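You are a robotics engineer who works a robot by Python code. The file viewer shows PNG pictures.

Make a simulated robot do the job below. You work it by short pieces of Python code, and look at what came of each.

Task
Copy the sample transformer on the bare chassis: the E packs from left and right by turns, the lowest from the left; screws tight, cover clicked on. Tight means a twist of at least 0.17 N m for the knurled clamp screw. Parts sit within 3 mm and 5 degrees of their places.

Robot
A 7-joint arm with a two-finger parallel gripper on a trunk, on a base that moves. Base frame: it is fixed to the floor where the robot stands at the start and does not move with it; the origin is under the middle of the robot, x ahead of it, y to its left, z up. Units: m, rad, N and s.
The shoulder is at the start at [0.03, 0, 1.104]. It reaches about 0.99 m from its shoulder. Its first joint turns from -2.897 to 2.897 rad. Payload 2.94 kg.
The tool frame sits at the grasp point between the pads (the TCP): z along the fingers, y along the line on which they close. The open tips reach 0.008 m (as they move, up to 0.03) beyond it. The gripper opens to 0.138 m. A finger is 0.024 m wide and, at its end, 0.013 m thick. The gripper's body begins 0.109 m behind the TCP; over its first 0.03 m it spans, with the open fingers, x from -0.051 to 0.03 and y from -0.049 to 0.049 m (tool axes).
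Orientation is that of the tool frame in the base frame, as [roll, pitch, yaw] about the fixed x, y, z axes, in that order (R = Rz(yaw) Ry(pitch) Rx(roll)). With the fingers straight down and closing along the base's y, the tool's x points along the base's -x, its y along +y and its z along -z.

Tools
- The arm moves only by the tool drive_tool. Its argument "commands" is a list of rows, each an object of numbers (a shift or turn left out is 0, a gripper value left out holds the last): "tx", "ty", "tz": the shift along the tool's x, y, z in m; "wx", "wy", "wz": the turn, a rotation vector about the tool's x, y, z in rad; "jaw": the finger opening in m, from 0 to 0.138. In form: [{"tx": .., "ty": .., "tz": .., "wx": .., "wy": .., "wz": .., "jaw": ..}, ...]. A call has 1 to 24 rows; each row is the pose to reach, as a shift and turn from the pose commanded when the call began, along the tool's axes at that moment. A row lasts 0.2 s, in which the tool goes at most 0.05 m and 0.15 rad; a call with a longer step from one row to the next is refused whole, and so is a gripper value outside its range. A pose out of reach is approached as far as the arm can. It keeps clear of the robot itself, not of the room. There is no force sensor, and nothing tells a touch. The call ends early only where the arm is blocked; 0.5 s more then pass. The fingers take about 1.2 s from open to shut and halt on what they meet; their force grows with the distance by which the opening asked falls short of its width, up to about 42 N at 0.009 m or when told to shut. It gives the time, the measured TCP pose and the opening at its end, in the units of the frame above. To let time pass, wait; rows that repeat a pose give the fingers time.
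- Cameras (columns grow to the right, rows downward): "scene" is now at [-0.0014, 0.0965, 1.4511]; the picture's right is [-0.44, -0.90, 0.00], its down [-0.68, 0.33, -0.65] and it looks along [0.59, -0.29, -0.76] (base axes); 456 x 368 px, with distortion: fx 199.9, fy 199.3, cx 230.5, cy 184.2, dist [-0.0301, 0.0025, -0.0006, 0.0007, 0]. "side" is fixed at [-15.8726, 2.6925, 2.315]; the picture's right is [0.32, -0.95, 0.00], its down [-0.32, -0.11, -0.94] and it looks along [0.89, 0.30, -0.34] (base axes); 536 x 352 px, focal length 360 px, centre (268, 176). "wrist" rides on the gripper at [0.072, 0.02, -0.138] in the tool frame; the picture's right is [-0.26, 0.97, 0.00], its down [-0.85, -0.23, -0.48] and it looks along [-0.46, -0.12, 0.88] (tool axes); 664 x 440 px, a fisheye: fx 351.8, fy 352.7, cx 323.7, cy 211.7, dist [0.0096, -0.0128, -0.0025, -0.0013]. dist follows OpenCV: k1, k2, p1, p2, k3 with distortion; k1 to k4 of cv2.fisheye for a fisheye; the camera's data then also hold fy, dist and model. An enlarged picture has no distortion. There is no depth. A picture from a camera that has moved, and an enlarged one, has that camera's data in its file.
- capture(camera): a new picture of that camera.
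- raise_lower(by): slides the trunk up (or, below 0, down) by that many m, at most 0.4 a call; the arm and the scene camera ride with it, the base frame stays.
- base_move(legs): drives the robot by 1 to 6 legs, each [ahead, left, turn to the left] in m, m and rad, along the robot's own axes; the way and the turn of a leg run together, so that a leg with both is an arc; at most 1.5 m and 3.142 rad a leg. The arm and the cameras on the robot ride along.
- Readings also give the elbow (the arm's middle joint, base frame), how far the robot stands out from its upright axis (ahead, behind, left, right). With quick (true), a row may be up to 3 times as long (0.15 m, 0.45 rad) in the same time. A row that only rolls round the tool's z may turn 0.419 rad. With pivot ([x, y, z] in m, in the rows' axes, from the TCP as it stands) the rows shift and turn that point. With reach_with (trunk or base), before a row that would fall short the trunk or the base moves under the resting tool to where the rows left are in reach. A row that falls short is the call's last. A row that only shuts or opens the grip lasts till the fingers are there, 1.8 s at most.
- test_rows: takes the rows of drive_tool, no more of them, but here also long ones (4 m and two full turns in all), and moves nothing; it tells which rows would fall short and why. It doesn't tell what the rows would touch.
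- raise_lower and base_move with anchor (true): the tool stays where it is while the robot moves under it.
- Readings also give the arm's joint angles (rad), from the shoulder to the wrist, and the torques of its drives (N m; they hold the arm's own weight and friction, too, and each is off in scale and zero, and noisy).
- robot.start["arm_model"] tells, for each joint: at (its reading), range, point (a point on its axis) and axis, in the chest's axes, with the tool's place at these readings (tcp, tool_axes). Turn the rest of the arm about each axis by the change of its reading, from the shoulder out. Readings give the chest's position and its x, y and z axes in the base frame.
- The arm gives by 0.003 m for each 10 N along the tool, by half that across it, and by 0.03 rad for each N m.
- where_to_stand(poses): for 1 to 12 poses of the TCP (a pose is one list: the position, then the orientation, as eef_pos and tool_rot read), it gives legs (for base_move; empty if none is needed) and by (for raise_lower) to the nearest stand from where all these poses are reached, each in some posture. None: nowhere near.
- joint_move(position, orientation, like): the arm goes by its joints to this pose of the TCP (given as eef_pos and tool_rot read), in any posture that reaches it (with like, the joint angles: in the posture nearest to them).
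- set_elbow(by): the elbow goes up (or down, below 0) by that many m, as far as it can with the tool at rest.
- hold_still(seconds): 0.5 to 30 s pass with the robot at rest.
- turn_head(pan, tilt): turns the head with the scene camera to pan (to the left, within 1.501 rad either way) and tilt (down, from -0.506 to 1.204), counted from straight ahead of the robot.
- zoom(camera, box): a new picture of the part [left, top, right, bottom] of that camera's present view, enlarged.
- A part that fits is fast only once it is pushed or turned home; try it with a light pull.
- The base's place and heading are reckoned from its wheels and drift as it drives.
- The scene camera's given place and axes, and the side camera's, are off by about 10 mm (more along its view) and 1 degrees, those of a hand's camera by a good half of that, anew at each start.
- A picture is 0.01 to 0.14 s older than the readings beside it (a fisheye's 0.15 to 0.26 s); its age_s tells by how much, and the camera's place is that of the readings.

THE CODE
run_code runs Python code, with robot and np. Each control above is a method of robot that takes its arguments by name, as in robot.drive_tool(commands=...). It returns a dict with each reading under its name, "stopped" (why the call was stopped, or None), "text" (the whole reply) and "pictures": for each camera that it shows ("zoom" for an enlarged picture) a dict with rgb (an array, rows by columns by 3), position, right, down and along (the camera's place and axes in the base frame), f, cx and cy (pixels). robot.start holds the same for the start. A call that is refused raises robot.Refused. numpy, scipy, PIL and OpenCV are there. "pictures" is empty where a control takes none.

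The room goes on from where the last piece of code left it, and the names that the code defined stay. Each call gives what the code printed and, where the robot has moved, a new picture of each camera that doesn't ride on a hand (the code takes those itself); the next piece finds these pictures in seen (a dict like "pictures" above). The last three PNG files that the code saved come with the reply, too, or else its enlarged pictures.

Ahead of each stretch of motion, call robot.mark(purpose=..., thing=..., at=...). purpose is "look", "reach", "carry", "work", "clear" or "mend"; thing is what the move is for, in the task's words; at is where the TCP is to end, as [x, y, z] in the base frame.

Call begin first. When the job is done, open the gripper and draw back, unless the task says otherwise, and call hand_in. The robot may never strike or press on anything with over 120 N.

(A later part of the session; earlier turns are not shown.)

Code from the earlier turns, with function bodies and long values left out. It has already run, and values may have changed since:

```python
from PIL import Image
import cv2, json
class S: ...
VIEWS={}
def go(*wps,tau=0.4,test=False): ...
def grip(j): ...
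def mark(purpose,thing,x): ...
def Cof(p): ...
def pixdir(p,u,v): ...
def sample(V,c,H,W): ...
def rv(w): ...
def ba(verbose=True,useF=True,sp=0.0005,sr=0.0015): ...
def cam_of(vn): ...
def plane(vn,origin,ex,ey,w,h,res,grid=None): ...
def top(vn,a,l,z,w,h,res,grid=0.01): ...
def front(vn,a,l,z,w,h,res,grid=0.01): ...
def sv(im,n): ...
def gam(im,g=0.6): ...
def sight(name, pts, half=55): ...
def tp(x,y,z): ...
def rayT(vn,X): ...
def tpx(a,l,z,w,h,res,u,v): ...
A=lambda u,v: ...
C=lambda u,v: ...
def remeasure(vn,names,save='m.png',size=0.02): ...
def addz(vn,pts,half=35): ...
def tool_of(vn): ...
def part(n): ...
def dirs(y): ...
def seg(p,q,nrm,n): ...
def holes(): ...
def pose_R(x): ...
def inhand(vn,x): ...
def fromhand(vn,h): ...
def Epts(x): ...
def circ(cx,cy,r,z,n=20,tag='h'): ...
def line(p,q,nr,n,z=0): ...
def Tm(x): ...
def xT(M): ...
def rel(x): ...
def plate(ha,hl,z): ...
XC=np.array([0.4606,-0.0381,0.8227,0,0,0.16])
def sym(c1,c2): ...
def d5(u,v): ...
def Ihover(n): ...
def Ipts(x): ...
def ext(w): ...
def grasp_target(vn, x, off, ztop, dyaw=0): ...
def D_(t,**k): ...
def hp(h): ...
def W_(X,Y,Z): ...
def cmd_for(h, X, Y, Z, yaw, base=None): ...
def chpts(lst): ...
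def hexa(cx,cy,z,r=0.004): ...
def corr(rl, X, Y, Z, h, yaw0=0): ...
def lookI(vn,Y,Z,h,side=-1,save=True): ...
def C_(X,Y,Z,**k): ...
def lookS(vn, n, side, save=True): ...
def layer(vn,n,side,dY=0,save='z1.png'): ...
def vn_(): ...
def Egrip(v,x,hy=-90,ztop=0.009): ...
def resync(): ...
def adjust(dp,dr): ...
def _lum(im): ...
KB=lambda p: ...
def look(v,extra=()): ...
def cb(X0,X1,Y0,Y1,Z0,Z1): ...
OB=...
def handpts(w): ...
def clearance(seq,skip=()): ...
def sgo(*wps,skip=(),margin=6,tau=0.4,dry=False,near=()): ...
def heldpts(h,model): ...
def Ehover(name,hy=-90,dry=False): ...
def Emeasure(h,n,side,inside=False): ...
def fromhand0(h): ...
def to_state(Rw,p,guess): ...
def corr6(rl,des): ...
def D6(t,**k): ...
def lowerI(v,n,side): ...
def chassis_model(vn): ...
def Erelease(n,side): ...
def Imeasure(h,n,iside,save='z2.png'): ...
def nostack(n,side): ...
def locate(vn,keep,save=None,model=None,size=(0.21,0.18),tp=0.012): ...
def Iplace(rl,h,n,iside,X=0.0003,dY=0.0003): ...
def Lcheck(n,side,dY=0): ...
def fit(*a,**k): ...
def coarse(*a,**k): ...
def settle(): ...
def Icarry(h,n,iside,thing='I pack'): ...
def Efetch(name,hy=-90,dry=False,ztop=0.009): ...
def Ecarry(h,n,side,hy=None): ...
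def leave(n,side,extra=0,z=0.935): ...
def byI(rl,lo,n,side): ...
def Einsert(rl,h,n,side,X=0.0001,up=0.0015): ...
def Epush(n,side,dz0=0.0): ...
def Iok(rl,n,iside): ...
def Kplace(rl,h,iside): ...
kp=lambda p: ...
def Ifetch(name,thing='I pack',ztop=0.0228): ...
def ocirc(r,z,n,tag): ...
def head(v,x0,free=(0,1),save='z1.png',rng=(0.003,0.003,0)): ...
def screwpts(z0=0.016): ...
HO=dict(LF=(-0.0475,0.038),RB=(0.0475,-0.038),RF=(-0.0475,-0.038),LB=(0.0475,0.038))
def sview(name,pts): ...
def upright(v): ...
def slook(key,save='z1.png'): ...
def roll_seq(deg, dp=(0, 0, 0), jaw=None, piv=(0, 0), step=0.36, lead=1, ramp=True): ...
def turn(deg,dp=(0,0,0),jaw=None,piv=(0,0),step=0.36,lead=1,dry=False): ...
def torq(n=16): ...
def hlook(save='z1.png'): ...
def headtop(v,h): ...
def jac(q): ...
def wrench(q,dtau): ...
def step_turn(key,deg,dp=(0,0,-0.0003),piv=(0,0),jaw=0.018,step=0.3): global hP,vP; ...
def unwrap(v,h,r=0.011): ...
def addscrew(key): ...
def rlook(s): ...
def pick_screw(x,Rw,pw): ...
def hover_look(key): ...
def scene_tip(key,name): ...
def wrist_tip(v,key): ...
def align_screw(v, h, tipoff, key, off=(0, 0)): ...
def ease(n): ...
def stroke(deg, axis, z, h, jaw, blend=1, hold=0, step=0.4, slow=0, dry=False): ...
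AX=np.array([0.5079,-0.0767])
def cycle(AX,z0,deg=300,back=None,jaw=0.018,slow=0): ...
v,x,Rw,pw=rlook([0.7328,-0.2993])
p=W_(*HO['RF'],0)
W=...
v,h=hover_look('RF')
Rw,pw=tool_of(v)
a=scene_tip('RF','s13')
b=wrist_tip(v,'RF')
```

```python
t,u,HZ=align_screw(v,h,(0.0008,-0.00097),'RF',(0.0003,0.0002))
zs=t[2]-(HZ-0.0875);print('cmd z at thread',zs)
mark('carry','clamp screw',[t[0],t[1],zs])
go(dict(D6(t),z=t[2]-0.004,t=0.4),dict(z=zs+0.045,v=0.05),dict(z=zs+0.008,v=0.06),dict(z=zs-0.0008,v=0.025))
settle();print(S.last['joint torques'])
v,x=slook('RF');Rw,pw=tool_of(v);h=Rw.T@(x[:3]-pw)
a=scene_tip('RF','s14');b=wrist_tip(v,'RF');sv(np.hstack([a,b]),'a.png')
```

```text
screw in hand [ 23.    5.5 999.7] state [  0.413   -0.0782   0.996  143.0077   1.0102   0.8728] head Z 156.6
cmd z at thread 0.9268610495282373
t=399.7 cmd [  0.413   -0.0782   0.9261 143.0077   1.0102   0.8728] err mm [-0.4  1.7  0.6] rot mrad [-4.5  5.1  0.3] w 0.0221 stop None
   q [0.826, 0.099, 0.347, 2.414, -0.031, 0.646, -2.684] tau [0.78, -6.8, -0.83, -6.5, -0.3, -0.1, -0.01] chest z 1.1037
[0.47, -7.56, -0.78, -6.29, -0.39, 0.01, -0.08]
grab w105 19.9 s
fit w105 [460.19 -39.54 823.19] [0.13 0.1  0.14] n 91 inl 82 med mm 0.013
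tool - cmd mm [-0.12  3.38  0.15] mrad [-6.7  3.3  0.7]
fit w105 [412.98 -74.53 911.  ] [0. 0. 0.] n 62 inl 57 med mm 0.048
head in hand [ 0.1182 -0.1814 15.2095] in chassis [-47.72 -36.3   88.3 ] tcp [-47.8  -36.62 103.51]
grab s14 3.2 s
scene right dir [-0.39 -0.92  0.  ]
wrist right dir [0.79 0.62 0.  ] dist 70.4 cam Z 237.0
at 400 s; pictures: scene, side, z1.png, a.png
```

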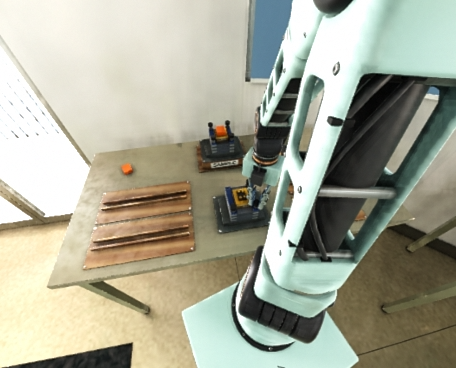

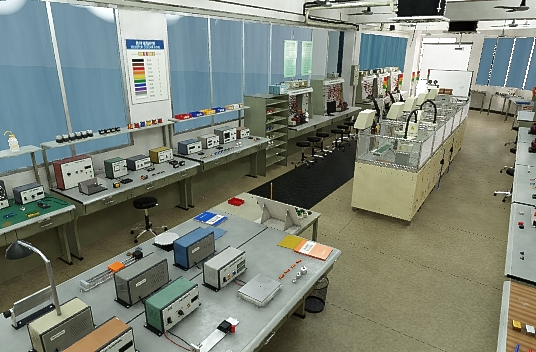

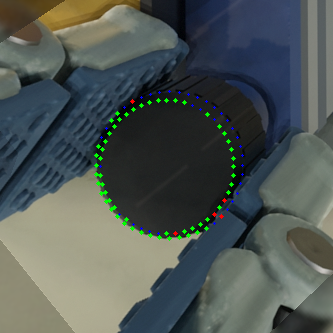

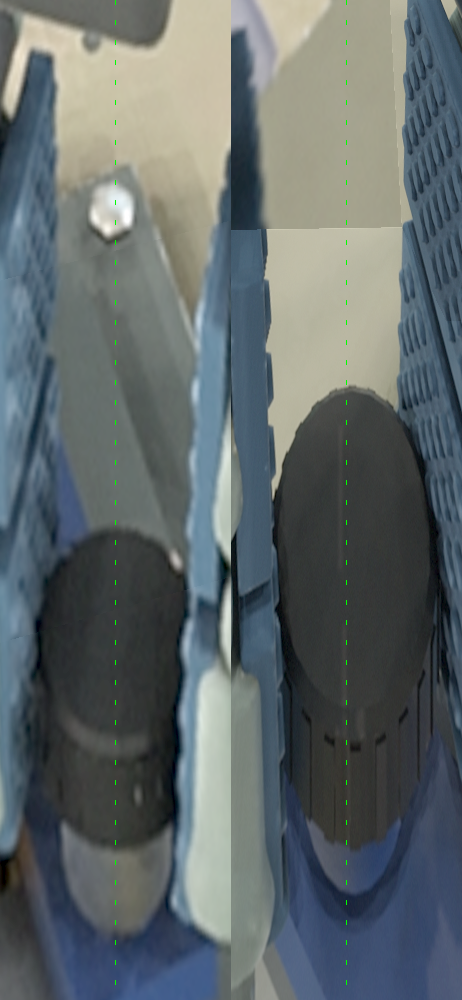

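```python
AX=np.array([0.4132,-0.0770])
mark('work','clamp screw',[AX[0],AX[1],0.9242])
stroke(303,AX,0.9242,h,0.018,blend=8,hold=3)
settle();print(S.last['joint torques'])
v,x=slook('RF');Rw,pw=tool_of(v);h=Rw.T@(x[:3]-pw)
```

```text
t=404.6 cmd [   0.4132   -0.0772    0.9242 -159.9924   -0.2546    0.0293] err mm [-0.5 -0.   0.9] rot mrad [-6.   4.7 -9.7] w 0.0221 stop None
   q [0.33, 0.091, -0.148, 2.426, 0.017, 0.627, 2.574] tau [-1.44, -7.98, 0.79, -5.62, 0.44, 0.01, -0.04] chest z 1.1036
[-1.08, -7.81, 0.49, -6.19, 0.59, 0.08, -0.04]
grab w106 18.2 s
fit w106 [459.72 -39.2  823.3 ] [-0.01  0.1   0.05] n 103 inl 99 med mm 0.005
tool - cmd mm [0.25 1.06 0.21] mrad [-6.5  4.9 -7.7]
fit w106 [413.49 -76.12 909.75] [0. 0. 0.] n 62 inl 59 med mm 0.042
head in hand [ 0.1279 -0.0602 14.6643] in chassis [-47.22 -37.89  87.05] tcp [-47.31 -37.92 101.71]
at 405 s; pictures: scene, side, z1.png
```

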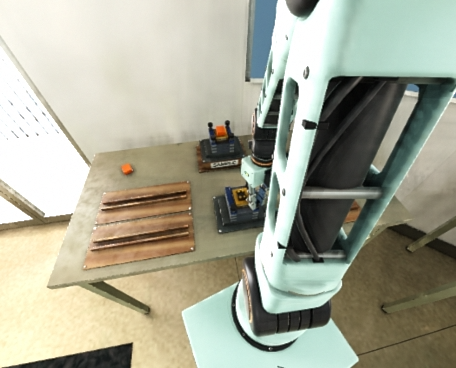

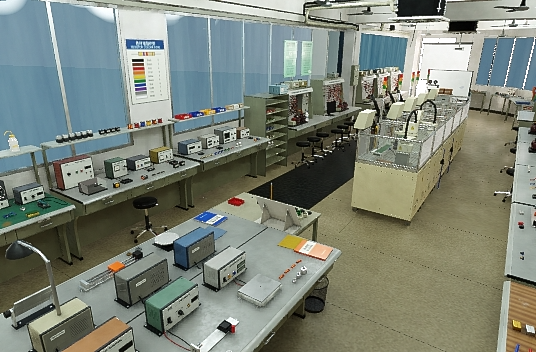

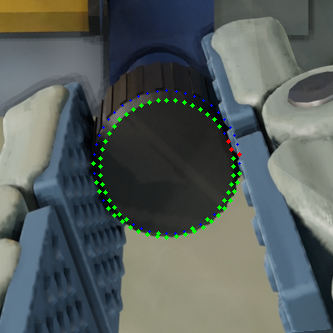

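```python
S.held=None;AX=np.array([0.4131,-0.0772])
mark('work','clamp screw',[AX[0],AX[1],0.9218])
for z0 in (0.9242,0.9234,0.9226):
    r=cycle(AX,z0)
    if r['joint torques'][6]>0.17: print('twist rose');break
settle();print(S.last['joint torques'])
v,x=slook('RF');Rw,pw=tool_of(v);h=Rw.T@(x[:3]-pw)
```

```text
t=405.7 cmd [   0.4132   -0.0772    0.9242 -159.9924   -0.2546    0.0293] err mm [-0.7  0.1  0.8] rot mrad [ 0.8  3.9 -4.7] w 0.0309 stop None
   q [0.335, 0.091, -0.148, 2.426, 0.028, 0.627, 2.555] tau [0.07, -7.6, -0.75, -6.84, 0.22, 0.05, -0.04] chest z 1.1036
t=409.2 cmd [  0.4131  -0.0772   0.9242 140.0074  -0.1019   0.2351] err mm [-0.2  0.   1. ] rot mrad [-0.9  4.4 -4.5] w 0.0309 stop None
   q [0.679, 0.091, 0.206, 2.426, -0.03, 0.627, -2.623] tau [-0.59, -7.32, 0.04, -6.1, 0.07, -0.11, -0.03] chest z 1.1036
t=409.7 cmd [  0.4131  -0.0772   0.9242 140.0074  -0.1019   0.2351] err mm [-0.1  0.3  0.8] rot mrad [-3.   2.2  0.5] w 0.0218 stop None
   q [0.677, 0.091, 0.208, 2.426, -0.03, 0.625, -2.623] tau [0.04, -7.53, -0.18, -6.19, 0.1, 0.02, -0.02] chest z 1.1036
t=413.1 cmd [   0.4131   -0.0772    0.9234 -159.9926   -0.2546    0.0293] err mm [-0.7  1.2 -0.1] rot mrad [-6.8 -2.  -5.7] w 0.0218 stop None
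   q [0.223, 0.091, -0.26, 2.431, 0.038, 0.616, 2.55] tau [0.45, -7.43, -0.45, -4.35, 0.28, 0.78, -0.05] chest z 1.1036
t=413.6 cmd [   0.4131   -0.0772    0.9234 -159.9926   -0.2546    0.0293] err mm [-1.7  0.4 -0.6] rot mrad [-6.4  5.6 -3.7] w 0.0307 stop None
   q [0.222, 0.094, -0.258, 2.428, 0.038, 0.623, 2.55] tau [-0.44, -7.89, -0.3, -6.32, 0.09, -0.12, -0.08] chest z 1.1036
t=417.0 cmd [  0.4131  -0.0772   0.9234 140.0071  -0.1019   0.2351] err mm [0.1 0.6 0.7] rot mrad [-0.3  5.2  1.5] w 0.0307 stop None
   q [0.726, 0.099, 0.258, 2.424, -0.04, 0.623, -2.616] tau [-0.52, -7.42, 0.34, -5.8, 0.11, -0.11, -0.01] chest z 1.1037
t=417.5 cmd [  0.4131  -0.0772   0.9234 140.0071  -0.1019   0.2351] err mm [-1.1  0.6 -0.1] rot mrad [-0.9  4.4 -4.5] w 0.0216 stop None
   q [0.724, 0.096, 0.257, 2.428, -0.038, 0.621, -2.609] tau [-0.16, -7.78, -0.44, -6.19, -0.22, 0.08, 0.03] chest z 1.1037
t=420.9 cmd [   0.4131   -0.0772    0.9226 -159.9929   -0.2546    0.0293] err mm [-2.1 -0.3 -0.7] rot mrad [-3.9  7.6 -5.7] w 0.0216 stop None
   q [0.248, 0.099, -0.236, 2.428, 0.037, 0.62, 2.553] tau [-1.54, -8.28, 0.29, -6.19, 0.49, -0.06, 0.01] chest z 1.1037
t=421.5 cmd [   0.4131   -0.0772    0.9226 -159.9929   -0.2546    0.0293] err mm [-0.3  1.3  0.5] rot mrad [-3.9  7.6 -6.7] w 0.0313 stop None
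   q [0.246, 0.099, -0.234, 2.428, 0.037, 0.62, 2.559] tau [0.08, -8.17, -0.28, -6.4, 0.11, 0.03, -0.05] chest z 1.1037
t=424.9 cmd [  0.4131  -0.0772   0.9226 140.0069  -0.1019   0.2351] err mm [-1.3 -0.1  0.8] rot mrad [ 1.9  4.6 -1.5] w 0.0313 stop None
   q [0.625, 0.098, 0.148, 2.426, -0.019, 0.623, -2.635] tau [-0.25, -8.06, -0.51, -6.1, 0.21, -0.05, -0.01] chest z 1.1037
t=425.7 cmd [  0.4131  -0.0772   0.9226 140.0069  -0.1019   0.2351] err mm [-0.8  0.3  0.6] rot mrad [ 1.9  4.6 -1.5] w 0.0217 stop None
   q [0.623, 0.098, 0.148, 2.426, -0.017, 0.621, -2.635] tau [0.63, -7.99, -0.61, -6.23, -0.11, 0.2, 0.0] chest z 1.1037
t=429.1 cmd [   0.4131   -0.0772    0.9218 -159.9932   -0.2546    0.0293] err mm [-0.2  0.  -0.9] rot mrad [-3.1  2.5 -5.7] w 0.0217 stop None
   q [0.243, 0.099, -0.241, 2.429, 0.038, 0.614, 2.548] tau [-1.02, -7.12, -0.22, -6.02, 0.13, 0.0, -0.02] chest z 1.1034
[-0.62, -7.37, -0.28, -6.19, 0.08, -0.07, -0.07]
grab w107 18.2 s
fit w107 [459.59 -38.75 822.42] [ 0.21 -0.07  0.18] n 109 inl 104 med mm 0.011
tool - cmd mm [ 0.95  1.08 -0.39] mrad [-5.2  2.2 -4. ]
fit w107 [414.02 -76.1  907.39] [0. 0. 0.] n 61 inl 57 med mm 0.042
head in hand [-0.0327 -0.0861 13.9924] in chassis [-46.69 -37.87  84.69] tcp [-46.65 -37.89  98.68]
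at 430 s; pictures: scene, side, z1.png
```

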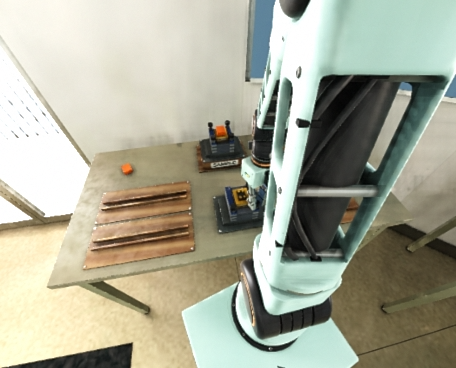

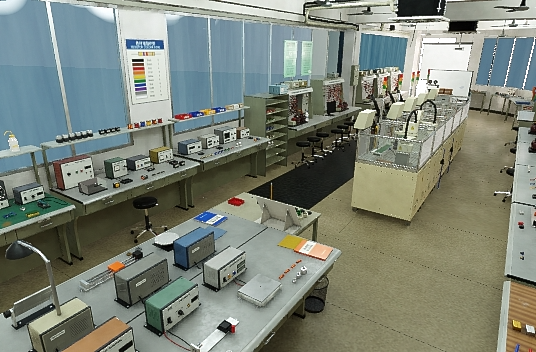

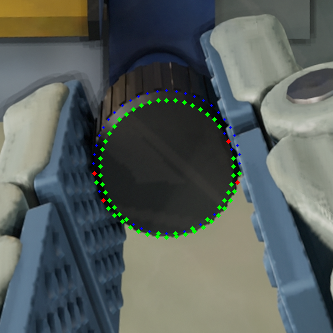

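```python
mark('work','clamp screw',[AX[0],AX[1],0.921])
r=cycle(AX,0.9218,deg=295,back=300,jaw=0.0,slow=5)
settle();print(S.last['joint torques'],S.last['joint angles'])
v,x=slook('RF');Rw,pw=tool_of(v);h=Rw.T@(x[:3]-pw);HH={v:h*1000}
```

```text
t=430.1 cmd [   0.4131   -0.0772    0.9218 -159.9932   -0.2546    0.0293] err mm [-0.3  0.  -0.9] rot mrad [-1.5  1.  -1.7] w 0.0308 stop None
   q [0.243, 0.099, -0.241, 2.429, 0.038, 0.614, 2.546] tau [-0.39, -7.49, 0.25, -6.3, 0.1, -0.05, -0.09] chest z 1.1034
t=433.5 cmd [  0.4131  -0.0772   0.9218 140.0066  -0.1019   0.2351] err mm [-0.4 -0.2 -0.9] rot mrad [-0.3  5.2  2.5] w 0.0308 stop None
   q [0.632, 0.101, 0.155, 2.426, -0.023, 0.62, -2.639] tau [-0.05, -7.41, -0.23, -6.61, 0.19, 0.04, 0.04] chest z 1.1034
t=434.3 cmd [  0.4131  -0.0772   0.9218 140.0066  -0.1019   0.2351] err mm [ 0.1  0.3 -1.1] rot mrad [ 1.8  6.  -6.5] w 0.0222 stop None
   q [0.63, 0.101, 0.155, 2.426, -0.019, 0.62, -2.632] tau [0.37, -7.78, -1.03, -5.72, -0.23, 0.18, 0.04] chest z 1.1034
t=438.3 cmd [   0.4131   -0.0772    0.921  -154.9934   -0.2561    0.007 ] err mm [ 0.6  0.7 -0.7] rot mrad [ 0.7 -0.3  5.1] w 0.0217 stop None
   q [0.291, 0.101, -0.195, 2.431, 0.04, 0.609, 2.449] tau [-0.15, -7.52, -0.66, -5.97, 0.4, 0.02, 0.32] chest z 1.1037
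[-0.21, -7.14, -0.75, -6.13, 0.21, 0.14, 0.18] [0.29, 0.101, -0.195, 2.431, 0.04, 0.609, 2.45]
grab w108 20.4 s
fit w108 [461.11 -38.45 822.81] [0.03 0.07 0.05] n 109 inl 105 med mm 0.019
tool - cmd mm [ 0.06  0.88 -0.84] mrad [ 0.2 -1.5  5. ]
fit w108 [412.77 -76.39 906.12] [0. 0. 0.] n 59 inl 53 med mm 0.047
head in hand [-0.4666 -0.1112 14.0263] in chassis [-47.94 -38.15  83.42] tcp [-47.54 -38.09  97.45]
at 439 s; pictures: scene, side, z1.png
```

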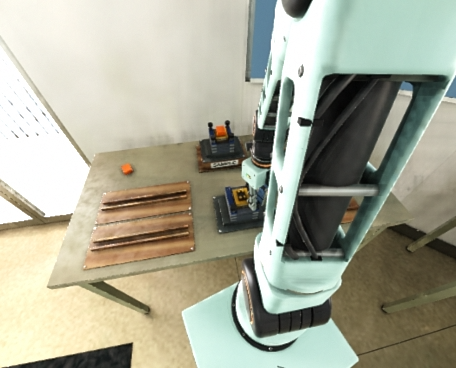

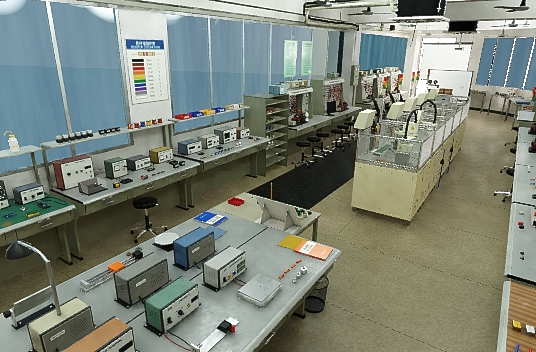

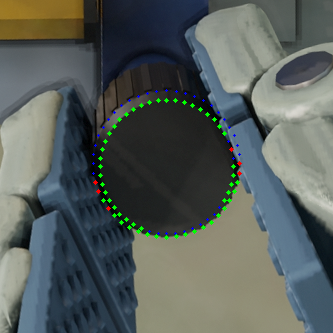

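```python
addscrew('RF')
mark('clear','clamp screw',[AX[0],AX[1],0.96])
grip(0.031)
mark('reach','clamp screw',[0.7345,-0.3485,0.910])
W=[dict(dz=0.03,v=0.14),dict(z=0.975,dyaw=10,jaw=0.034),dict(a=0.60,l=-0.25,z=0.985,yaw=-65,tilt=0,roll=0),dict(a=0.7342,l=-0.3488,z=0.965,yaw=-13),dict(z=0.926,v=0.15,yaw=-5)]
sgo(*W,dict(z=0.908),skip=('sRF',),dry=True)
sgo(*W,skip=('sRF',),dry=True)
```

```text
t=439.3 cmd [   0.4131   -0.0772    0.921  -154.9934   -0.2561    0.007 ] err mm [ 0.5  0.6 -0.7] rot mrad [-0.8  0.1 -5.9] w 0.031 stop None
   q [0.29, 0.101, -0.197, 2.431, 0.04, 0.609, 2.457] tau [-0.36, -7.86, -0.19, -6.41, 0.16, 0.04, -0.02] chest z 1.1037
22 rows; clearance mm {'coil': 6.4, 'pins': 21.7, 'stack': 21.8, 'screws': 3.3, 'barR': 13.9}
22 rows: every row is in reach
22 rows; clearance mm {'coil': 6.4, 'pins': 21.7, 'stack': 21.8, 'screws': 4.7, 'barR': 13.8}
22 rows: every row is in reach
at 439 s; pictures: scene, side
```

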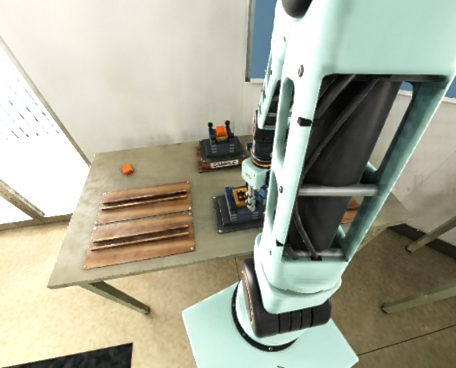

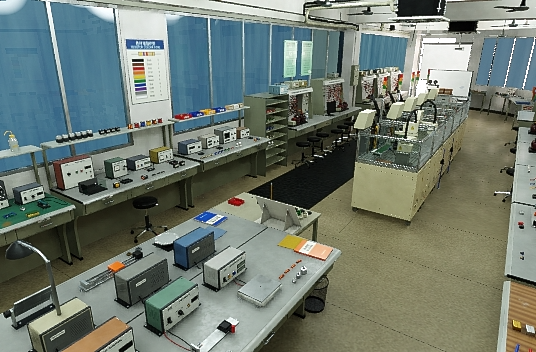

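```python
sgo(*W,near=('coil','pins','screws'),skip=('sRF',))
settle()
v,x,Rw,pw=rlook([0.7333,-0.3495])
```

```text
22 rows; clearance mm {'coil': 6.4, 'pins': 21.7, 'stack': 21.8, 'screws': 4.7, 'barR': 13.8}
t=444.3 cmd [ 0.7342 -0.3488  0.926  -5.      0.      0.    ] err mm [-1.3 -1.5 -0.6] rot mrad [-4.5  1.4  0.2] w 0.0341 stop None
   q [0.784, 1.194, 0.075, 0.501, -0.075, 1.45, -0.393] tau [0.41, -22.64, 0.19, -9.04, 0.23, 0.07, 0.03] chest z 1.1037
grab w109 4.8 s
fit w109 [ 733.93 -350.55  893.45] [0. 0. 0.] n 63 inl 57 med mm 0.048
head in hand [-1.22 -0.18 31.75]
at 445 s; pictures: scene, side, z1.png
```

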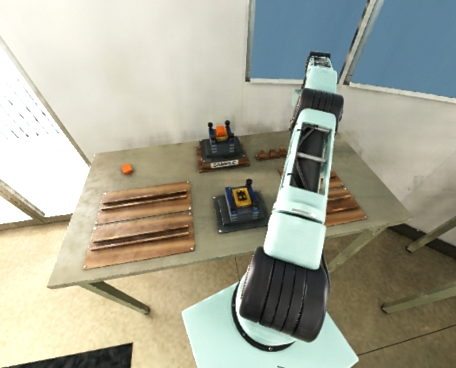

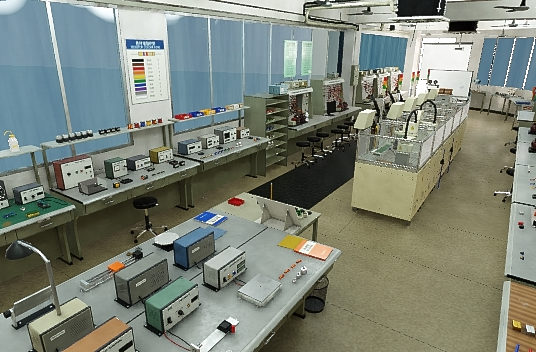

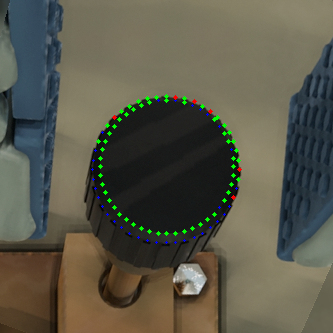

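```python
pick_screw(x+np.array([-0.0003,0,0.0005,0,0,0]),Rw,pw)
S.held=screwpts()
OB.pop('screws')
p=W_(*HO['LB'],0)
W=[dict(dz=0.046,v=0.1),dict(da=-0.012,dl=0.008,z=1.01,dyaw=12),dict(a=0.61,l=-0.17,z=1.036,yaw=75),dict(a=p[0]-0.0002,l=p[1]-0.001,z=1.03,yaw=142),dict(z=0.996,yaw=154,v=0.1)]
sgo(*W,dry=True)
```

```text
shift [  0.86  -0.17 -15.95]
4 rows; clearance mm {}
t=445.9 cmd [ 0.7351 -0.349   0.9101 -5.      0.      0.    ] err mm [-2.6 -0.3 -2. ] rot mrad [-2.3  3.2 -1.8] w 0.0341 stop None
   q [0.784, 1.213, 0.073, 0.51, -0.073, 1.422, -0.391] tau [-0.72, -22.63, 0.06, -8.61, 0.11, -0.04, -0.03] chest z 1.1037
t=446.7 cmd [ 0.7351 -0.349   0.9101 -5.      0.      0.    ] err mm [-2.7 -0.3 -2.1] rot mrad [-2.3  3.2 -1.8] w 0.0222 stop None
   q [0.784, 1.213, 0.075, 0.511, -0.073, 1.422, -0.391] tau [-0.34, -22.26, 0.31, -8.71, 0.15, 0.07, 0.0] chest z 1.1037
24 rows; clearance mm {'coil': 10.9, 'fence': 22.6, 'stack': 16.1, 'table': 2.6, 'barL': 8.1}
24 rows: every row is in reach
at 447 s; pictures: scene, side
```

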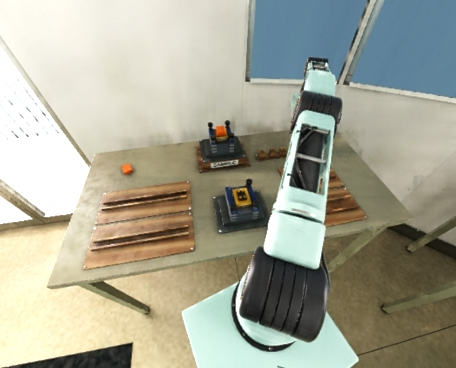

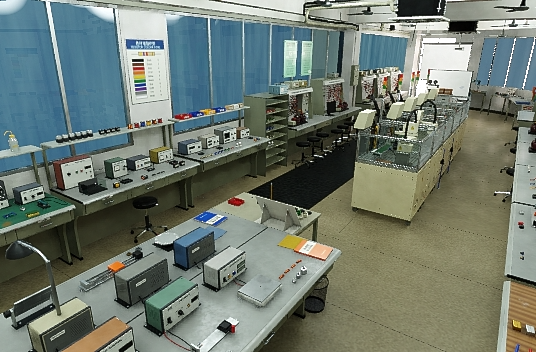

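```python
mark('carry','clamp screw',[p[0],p[1],0.924])
sgo(*W,near=('table',))
settle()
v,h=hover_look('LB');Rw,pw=tool_of(v);print('head in chassis',np.round(pose_R(XC).T@(pw+Rw@h-XC[:3])*1000,2))
a=scene_tip('LB','s15');b=wrist_tip(v,'LB');sv(np.hstack([a,b]),'a.png')
p=W_(*HO['LB'],0.0562);im2=gam(top(v,p[0],p[1],p[2],0.04,0.04,0.00007,0.005));c=im2.shape[0]//2;cv2.circle(im2,(c,c),43,(0,255,0),1);sv(im2,'b.png')
```

```text
24 rows; clearance mm {'coil': 10.9, 'fence': 22.6, 'stack': 16.1, 'table': 2.6, 'barL': 8.1}
t=451.9 cmd [  0.5078  -0.001    0.996  154.       0.       0.    ] err mm [-0.1 -0.2 -0.5] rot mrad [ 1.2  6.1 -6.7] w 0.0222 stop None
   q [0.89, 0.208, 0.726, 2.066, -0.171, 0.93, -2.489] tau [-0.81, -8.39, 1.2, -7.6, 0.03, -0.08, -0.03] chest z 1.1034
grab w110 28.3 s
fit w110 [460.15 -38.9  823.6 ] [-0.03 -0.06  0.04] n 123 inl 108 med mm 0.026
tool - cmd mm [ 0.31  0.68 -1.44] mrad [ 1.7  7.2 -4.6]
fit w110 [508.39  -0.17 979.78] [0. 0. 0.] n 64 inl 61 med mm 0.045
head in hand [ 0.31 -0.25 14.78]
head in chassis [ 47.9   37.8  157.08]
grab s15 3.8 s
scene right dir [-0.16 -0.99  0.  ]
wrist right dir [0.66 0.75 0.  ] dist 70.4 cam Z 306.2
at 452 s; pictures: scene, side, z1.png, a.png, b.png
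```

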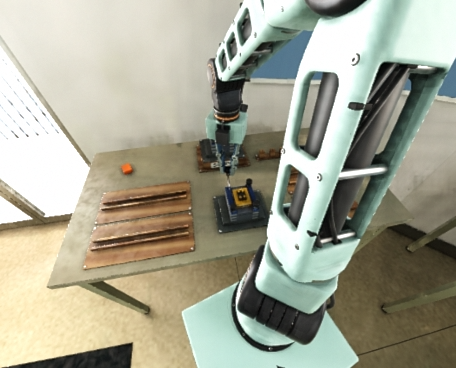

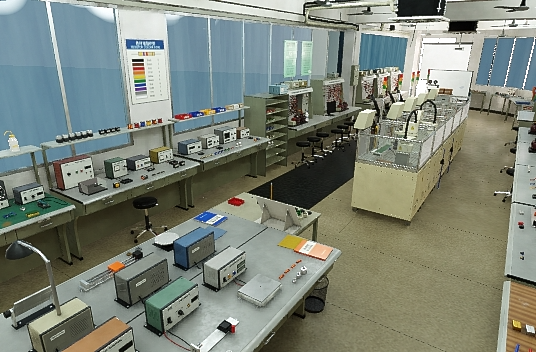

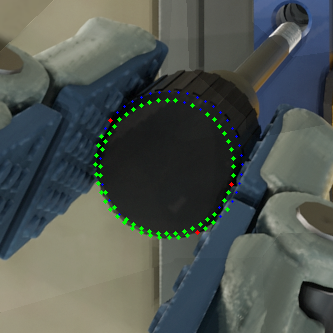

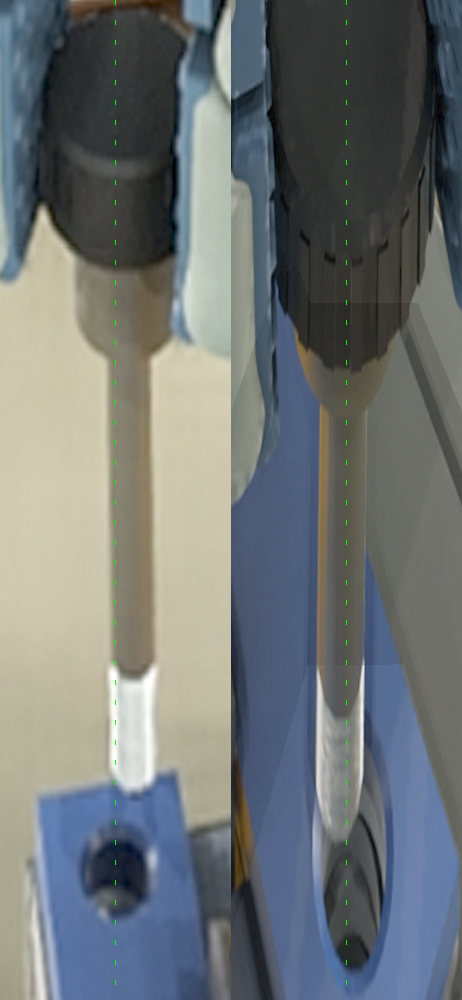

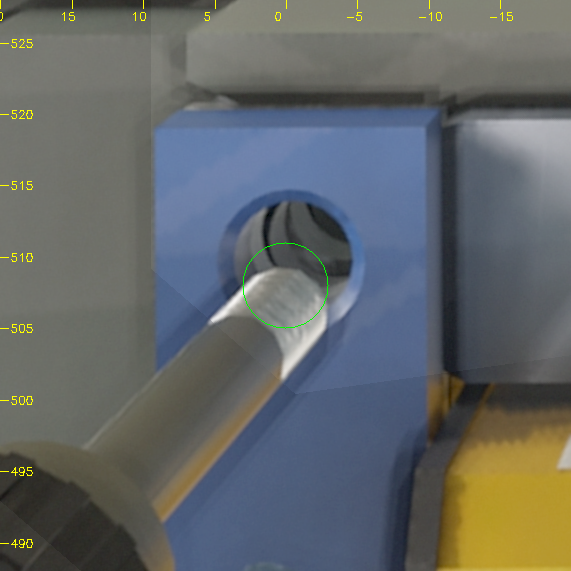

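```python
t,u,HZ=align_screw(v,h,(0.0011,-0.00216),'LB',(0.0011,-0.0002))
zs=t[2]-(HZ-0.0875);print('cmd z at thread',zs)
mark('carry','clamp screw',[t[0],t[1],zs])
go(dict(D6(t),z=t[2]-0.004,t=0.4),dict(z=zs+0.045,v=0.04),dict(z=zs+0.008,da=-0.0005,v=0.05),dict(z=zs-0.0008,v=0.025))
settle();print(S.last['joint torques'])
v,x=slook('LB');Rw,pw=tool_of(v);h=Rw.T@(x[:3]-pw)
a=scene_tip('LB','s16');b=wrist_tip(v,'LB');sv(np.hstack([a,b]),'a.png')
```

```text
screw in hand [ 24.2  14.7 999.6] state [  0.5086  -0.0013   0.996  154.008    0.97     0.9443] head Z 157.1
cmd z at thread 0.9264128196014216
t=455.4 cmd [  0.5081  -0.0013   0.9256 154.008    0.97     0.9443] err mm [-1.   0.6 -0.1] rot mrad [ 1.5  2.7 -5.8] w 0.0214 stop None
   q [0.86, 0.368, 0.7, 2.138, -0.305, 0.752, -2.382] tau [1.41, -10.74, 0.55, -7.83, -0.51, -0.4, -0.05] chest z 1.104
[0.86, -10.84, 0.32, -7.86, -0.55, -0.39, -0.07]
grab w111 21.2 s
fit w111 [460.25 -38.82 823.55] [-0.17 -0.02  0.07] n 106 inl 100 med mm 0.021
tool - cmd mm [-0.66  1.09 -0.87] mrad [ 4.3  3.  -4.3]
fit w111 [507.68   0.27 910.49] [0. 0. 0.] n 62 inl 57 med mm 0.042
head in hand [ 0.3023 -0.2515 14.2631] in chassis [47.19 38.23 87.79] tcp [ 46.96  37.76 102.05]
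grab s16 3.5 s
scene right dir [-0.16 -0.99  0.  ]
wrist right dir [0.68 0.73 0.  ] dist 72.5 cam Z 235.0
at 456 s; pictures: scene, side, z1.png, a.png
```

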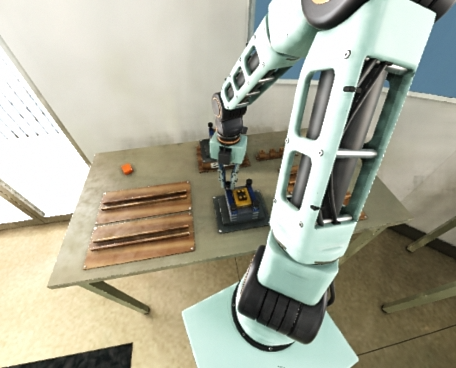

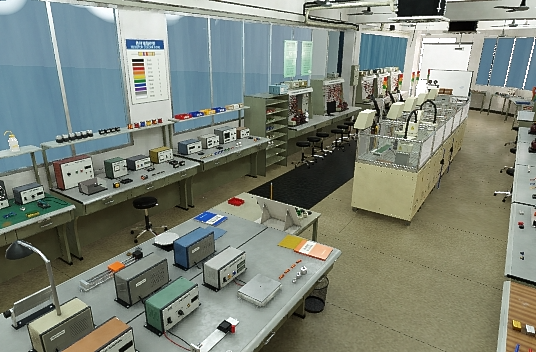

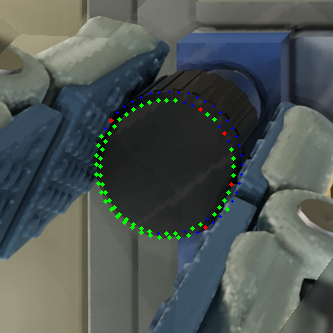

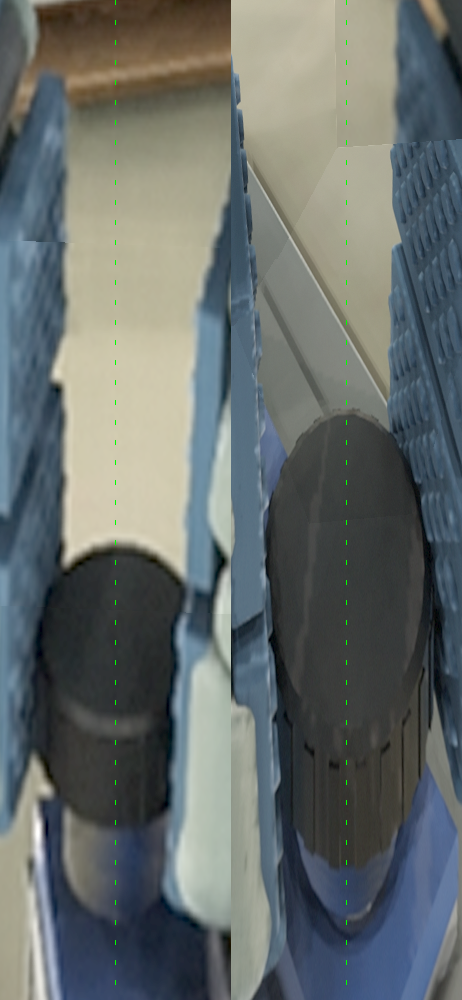

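```python
AX=np.array([0.5080,-0.0006])
mark('work','clamp screw',[AX[0],AX[1],0.9236])
stroke(303,AX,0.9236,h,0.018,blend=8,hold=3)
settle();print(S.last['joint torques'])
v,x=slook('LB');Rw,pw=tool_of(v);h=Rw.T@(x[:3]-pw)
```

```text
t=460.3 cmd [   0.5079   -0.001     0.9236 -148.992    -0.2555   -0.0198] err mm [-0.1  0.7  0. ] rot mrad [-2.7  0.1 -7.7] w 0.0214 stop None
   q [-0.093, 0.304, -0.365, 2.152, 0.162, 0.709, 2.492] tau [-0.29, -10.03, -1.15, -5.54, -0.07, -0.09, 0.01] chest z 1.1043
[-0.13, -9.57, -1.25, -5.99, 0.0, 0.01, -0.01]
grab w112 22.0 s
fit w112 [461.   -37.97 822.72] [ 0.07 -0.07  0.11] n 96 inl 84 med mm 0.034
tool - cmd mm [-0.42  0.69 -0.13] mrad [-4.   1.4 -6.7]
fit w112 [507.64  -0.07 909.46] [0. 0. 0.] n 68 inl 65 med mm 0.040
head in hand [ 0.2583 -0.1294 14.0128] in chassis [47.15 37.9  86.76] tcp [ 46.95  37.69 100.77]
at 461 s; pictures: scene, side, z1.png
```

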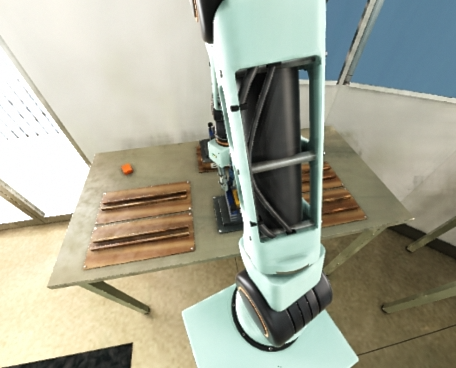

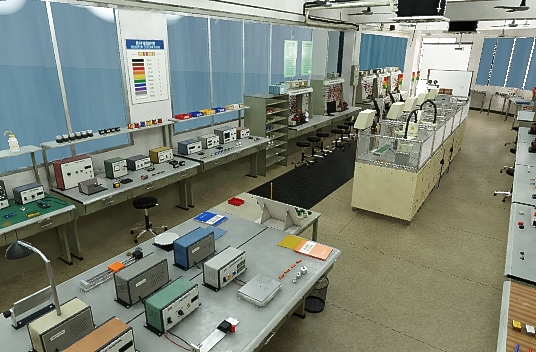

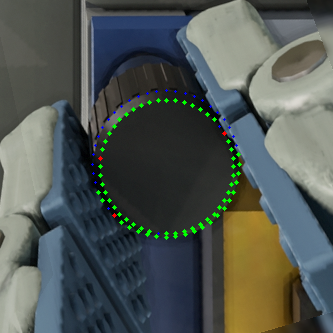

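```python
S.held=None;AX=np.array([0.5081,-0.0006])
mark('work','clamp screw',[AX[0],AX[1],0.9218])
for z0 in (0.9242,0.9234,0.9226):
    r=cycle(AX,z0)
    if r['joint torques'][6]>0.17: print('twist rose');break
settle();print(S.last['joint torques'])
v,x=slook('LB');Rw,pw=tool_of(v);h=Rw.T@(x[:3]-pw)
```

```text
t=461.5 cmd [   0.5079   -0.001     0.9236 -148.992    -0.2555   -0.0198] err mm [ 1.4  0.  -1.7] rot mrad [-1.8  0.6 -5.7] w 0.0306 stop None
   q [-0.091, 0.309, -0.363, 2.15, 0.164, 0.707, 2.492] tau [-0.71, -10.62, -1.21, -6.86, 0.12, 0.07, -0.07] chest z 1.1042
t=465.0 cmd [  0.5081  -0.0006   0.9242 151.0078  -0.1449   0.2113] err mm [-1.4  0.9 -0.5] rot mrad [-2.5  2.  -0.5] w 0.0306 stop None
   q [0.806, 0.353, 0.658, 2.149, -0.321, 0.735, -2.307] tau [-0.74, -9.81, 1.64, -6.74, 0.07, -0.19, 0.03] chest z 1.1038
t=465.5 cmd [  0.5081  -0.0006   0.9242 151.0078  -0.1449   0.2113] err mm [-1.5  0.9 -0.7] rot mrad [-1.5  3.7  1.5] w 0.0218 stop None
   q [0.806, 0.353, 0.658, 2.149, -0.321, 0.735, -2.309] tau [0.31, -10.58, 1.87, -6.75, 0.25, -0.12, 0.01] chest z 1.1037
t=468.9 cmd [   0.5081   -0.0006    0.9234 -148.9922   -0.2555   -0.0198] err mm [ 0.2  0.3 -0.8] rot mrad [-2.3  3.8 -8.7] w 0.0218 stop None
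   q [-0.106, 0.311, -0.38, 2.15, 0.175, 0.71, 2.484] tau [-2.12, -10.56, 0.17, -7.14, 0.75, 0.01, -0.03] chest z 1.1039
t=469.4 cmd [   0.5081   -0.0006    0.9234 -148.9922   -0.2555   -0.0198] err mm [-1.   0.6 -1.1] rot mrad [-2.   5.2 -1.7] w 0.0308 stop None
   q [-0.106, 0.311, -0.379, 2.149, 0.175, 0.71, 2.482] tau [-0.48, -11.4, -0.98, -6.89, 0.12, -0.03, -0.07] chest z 1.1039
t=472.8 cmd [  0.5081  -0.0006   0.9234 151.0075  -0.1449   0.2113] err mm [ 0.1  1.1 -0.6] rot mrad [-1.6  1.5  2.5] w 0.0308 stop None
   q [0.796, 0.347, 0.644, 2.152, -0.314, 0.728, -2.314] tau [-0.09, -10.76, 1.8, -6.34, 0.13, -0.09, -0.02] chest z 1.1038
t=473.3 cmd [  0.5081  -0.0006   0.9234 151.0075  -0.1449   0.2113] err mm [ 0.1  0.9 -0.7] rot mrad [-1.6  1.5  2.5] w 0.0217 stop None
   q [0.796, 0.347, 0.644, 2.152, -0.314, 0.728, -2.314] tau [-0.55, -10.35, 1.76, -6.78, 0.26, -0.2, 0.01] chest z 1.1038
t=476.7 cmd [   0.5081   -0.0006    0.9226 -148.9924   -0.2555   -0.0198] err mm [ 0.  -0.8  0.1] rot mrad [-4.4  4.9 -6.7] w 0.0217 stop None
   q [-0.124, 0.314, -0.398, 2.147, 0.182, 0.714, 2.478] tau [-1.46, -10.23, -0.28, -6.59, 0.55, 0.09, 0.06] chest z 1.1038
t=477.4 cmd [   0.5081   -0.0006    0.9226 -148.9924   -0.2555   -0.0198] err mm [ 0.  -0.3  0. ] rot mrad [-4.4  4.9 -6.7] w 0.0308 stop None
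   q [-0.124, 0.314, -0.398, 2.147, 0.182, 0.714, 2.478] tau [0.05, -11.41, -1.43, -6.58, 0.17, -0.12, -0.06] chest z 1.1038
t=480.9 cmd [  0.5081  -0.0006   0.9226 151.0073  -0.1449   0.2113] err mm [ 0.5 -0.6 -0.2] rot mrad [-4.  -2.9 -4.5] w 0.0308 stop None
   q [0.792, 0.353, 0.641, 2.15, -0.319, 0.726, -2.306] tau [-0.82, -9.66, 1.94, -7.1, 0.08, -0.02, -0.08] chest z 1.1041
t=481.4 cmd [  0.5081  -0.0006   0.9226 151.0073  -0.1449   0.2113] err mm [ 0.6 -0.7 -0.3] rot mrad [-3.  -1.1 -2.5] w 0.0215 stop None
   q [0.792, 0.353, 0.641, 2.15, -0.319, 0.728, -2.306] tau [-0.7, -10.43, 1.54, -6.76, 0.13, -0.08, -0.03] chest z 1.1041
t=484.8 cmd [   0.5081   -0.0006    0.9218 -148.9926   -0.2555   -0.0198] err mm [ 1.2 -0.2 -0.3] rot mrad [ 2.1 -1.7 -4.6] w 0.0215 stop None
   q [-0.119, 0.311, -0.396, 2.154, 0.19, 0.702, 2.466] tau [-0.54, -10.08, -1.42, -5.57, 0.14, 0.7, -0.01] chest z 1.1035
[-0.39, -10.22, -1.04, -5.17, 0.08, 0.66, -0.1]
grab w113 19.6 s
fit w113 [461.66 -39.06 823.61] [0.02 0.1  0.17] n 95 inl 87 med mm 0.037
tool - cmd mm [ 0.03  0.77 -1.11] mrad [ 1.8 -3.4 -5.8]
fit w113 [507.57  -0.07 907.37] [0. 0. 0.] n 67 inl 64 med mm 0.045
head in hand [-0.7119 -0.0806 13.2885] in chassis [47.08 37.9  84.67] tcp [47.63 38.14 97.96]
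at 485 s; pictures: scene, side, z1.png
```

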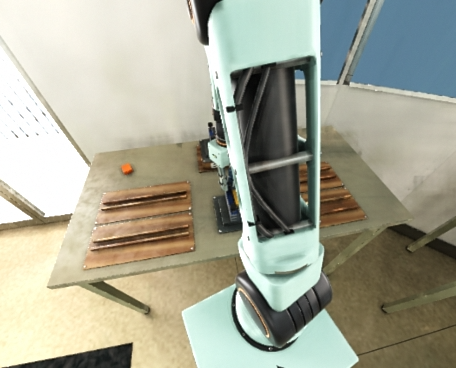

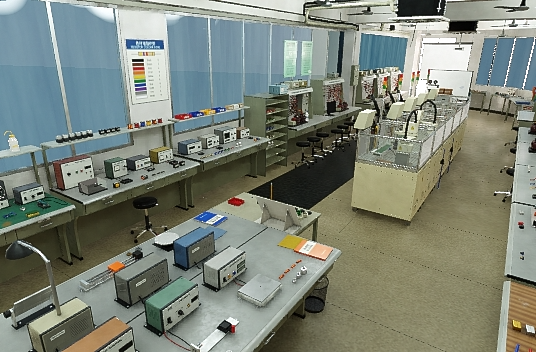

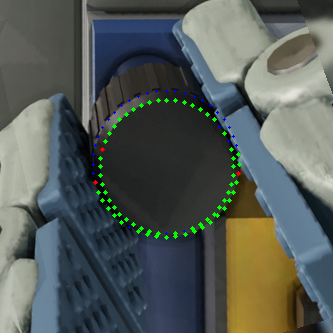

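```python
mark('work','clamp screw',[AX[0],AX[1],0.921])
r=cycle(AX,0.9219,deg=295,back=300,jaw=0.0,slow=5)
settle();print(S.last['joint torques'],S.last['joint angles'])
v,x=slook('LB');Rw,pw=tool_of(v);h=Rw.T@(x[:3]-pw);HH={v:h*1000}
im=VIEWS[v]['full']['rgb'];Image.fromarray(im).resize((996,660),Image.LANCZOS).save('w.png')
```

```text
t=485.8 cmd [   0.5081   -0.0006    0.9218 -148.9926   -0.2555   -0.0198] err mm [-1.8 -0.6 -1.2] rot mrad [-6.3  0.3 -8.7] w 0.0304 stop None
   q [-0.129, 0.312, -0.401, 2.155, 0.18, 0.702, 2.482] tau [-0.34, -11.1, -0.65, -6.75, 0.07, -0.06, -0.06] chest z 1.1035
t=489.3 cmd [  0.5081  -0.0006   0.9219 151.0071  -0.1449   0.2113] err mm [ 0.6  0.6 -0.1] rot mrad [-1.5  6.  -0.5] w 0.0308 stop None
   q [0.787, 0.354, 0.637, 2.145, -0.314, 0.733, -2.313] tau [-0.65, -10.66, 1.41, -6.29, 0.25, -0.09, 0.02] chest z 1.1057
t=490.0 cmd [  0.5081  -0.0006   0.9219 151.0071  -0.1449   0.2113] err mm [ 0.  -0.7 -0.3] rot mrad [-1.5  6.  -0.5] w 0.0219 stop None
   q [0.787, 0.354, 0.637, 2.147, -0.316, 0.733, -2.313] tau [-1.11, -10.49, 2.76, -7.32, 0.44, -0.52, 0.02] chest z 1.1057
t=494.0 cmd [   0.5081   -0.0006    0.9211 -143.9928   -0.2528   -0.042 ] err mm [-0.3 -0.6 -0.6] rot mrad [-0.3 -1.   6.1] w 0.0219 stop None
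   q [-0.112, 0.312, -0.387, 2.154, 0.183, 0.7, 2.374] tau [-0.61, -10.49, -1.41, -4.78, 0.55, 0.67, 0.35] chest z 1.1062
[-0.43, -10.46, -0.85, -5.62, 0.4, 0.72, 0.24] [-0.112, 0.312, -0.387, 2.154, 0.183, 0.7, 2.375]
grab w114 23.4 s
fit w114 [459.9  -39.43 823.05] [0.04 0.17 0.07] n 105 inl 96 med mm 0.025
tool - cmd mm [ 0.04  0.83 -0.81] mrad [-0.8 -2.6  5.7]
fit w114 [507.45  -0.19 906.22] [0. 0. 0.] n 65 inl 61 med mm 0.031
head in hand [-0.8949 -0.1067 14.0471] in chassis [46.96 37.78 83.52] tcp [47.65 38.2  97.57]
at 494 s; pictures: scene, side, z1.png, w.png
```

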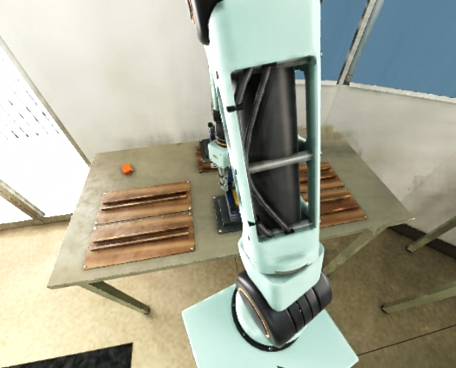

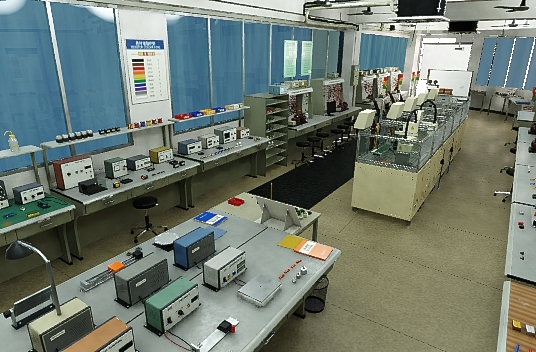

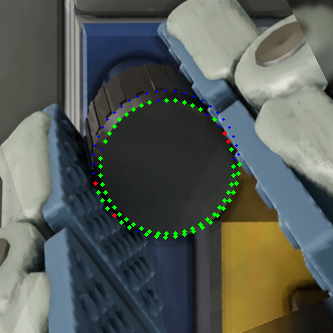

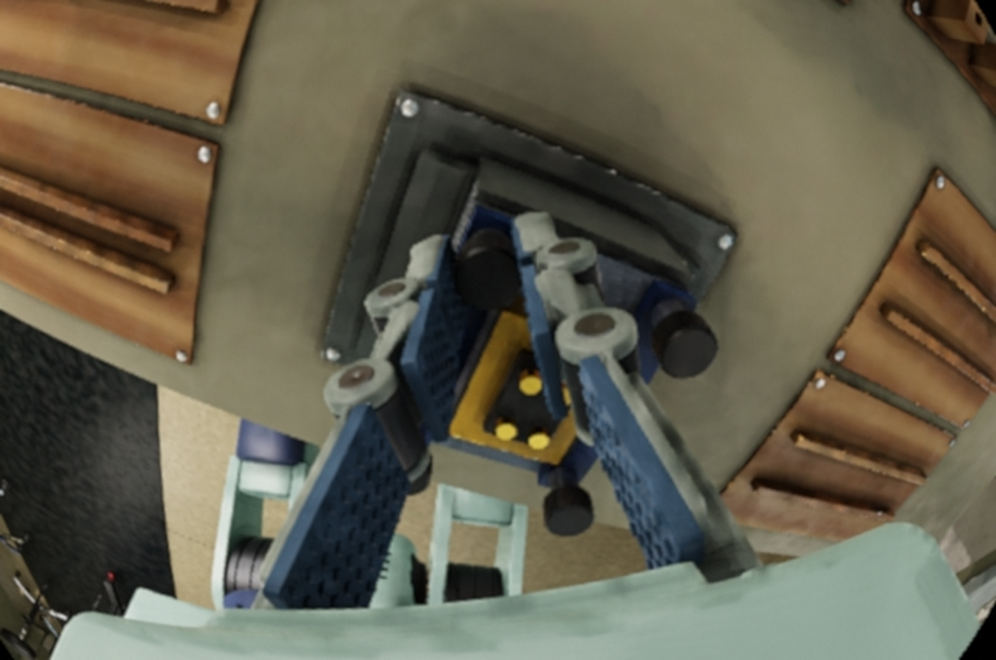

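```python
c=W_(0,0,0.072)
ims=[gam(top(vv,c[0],c[1],c[2],0.05,0.06,0.00012,0.005)) for vv in ['w76','w90','w107']]
sv(np.hstack(ims),'a.png')
```

```text
at 494 s; pictures: a.png
```

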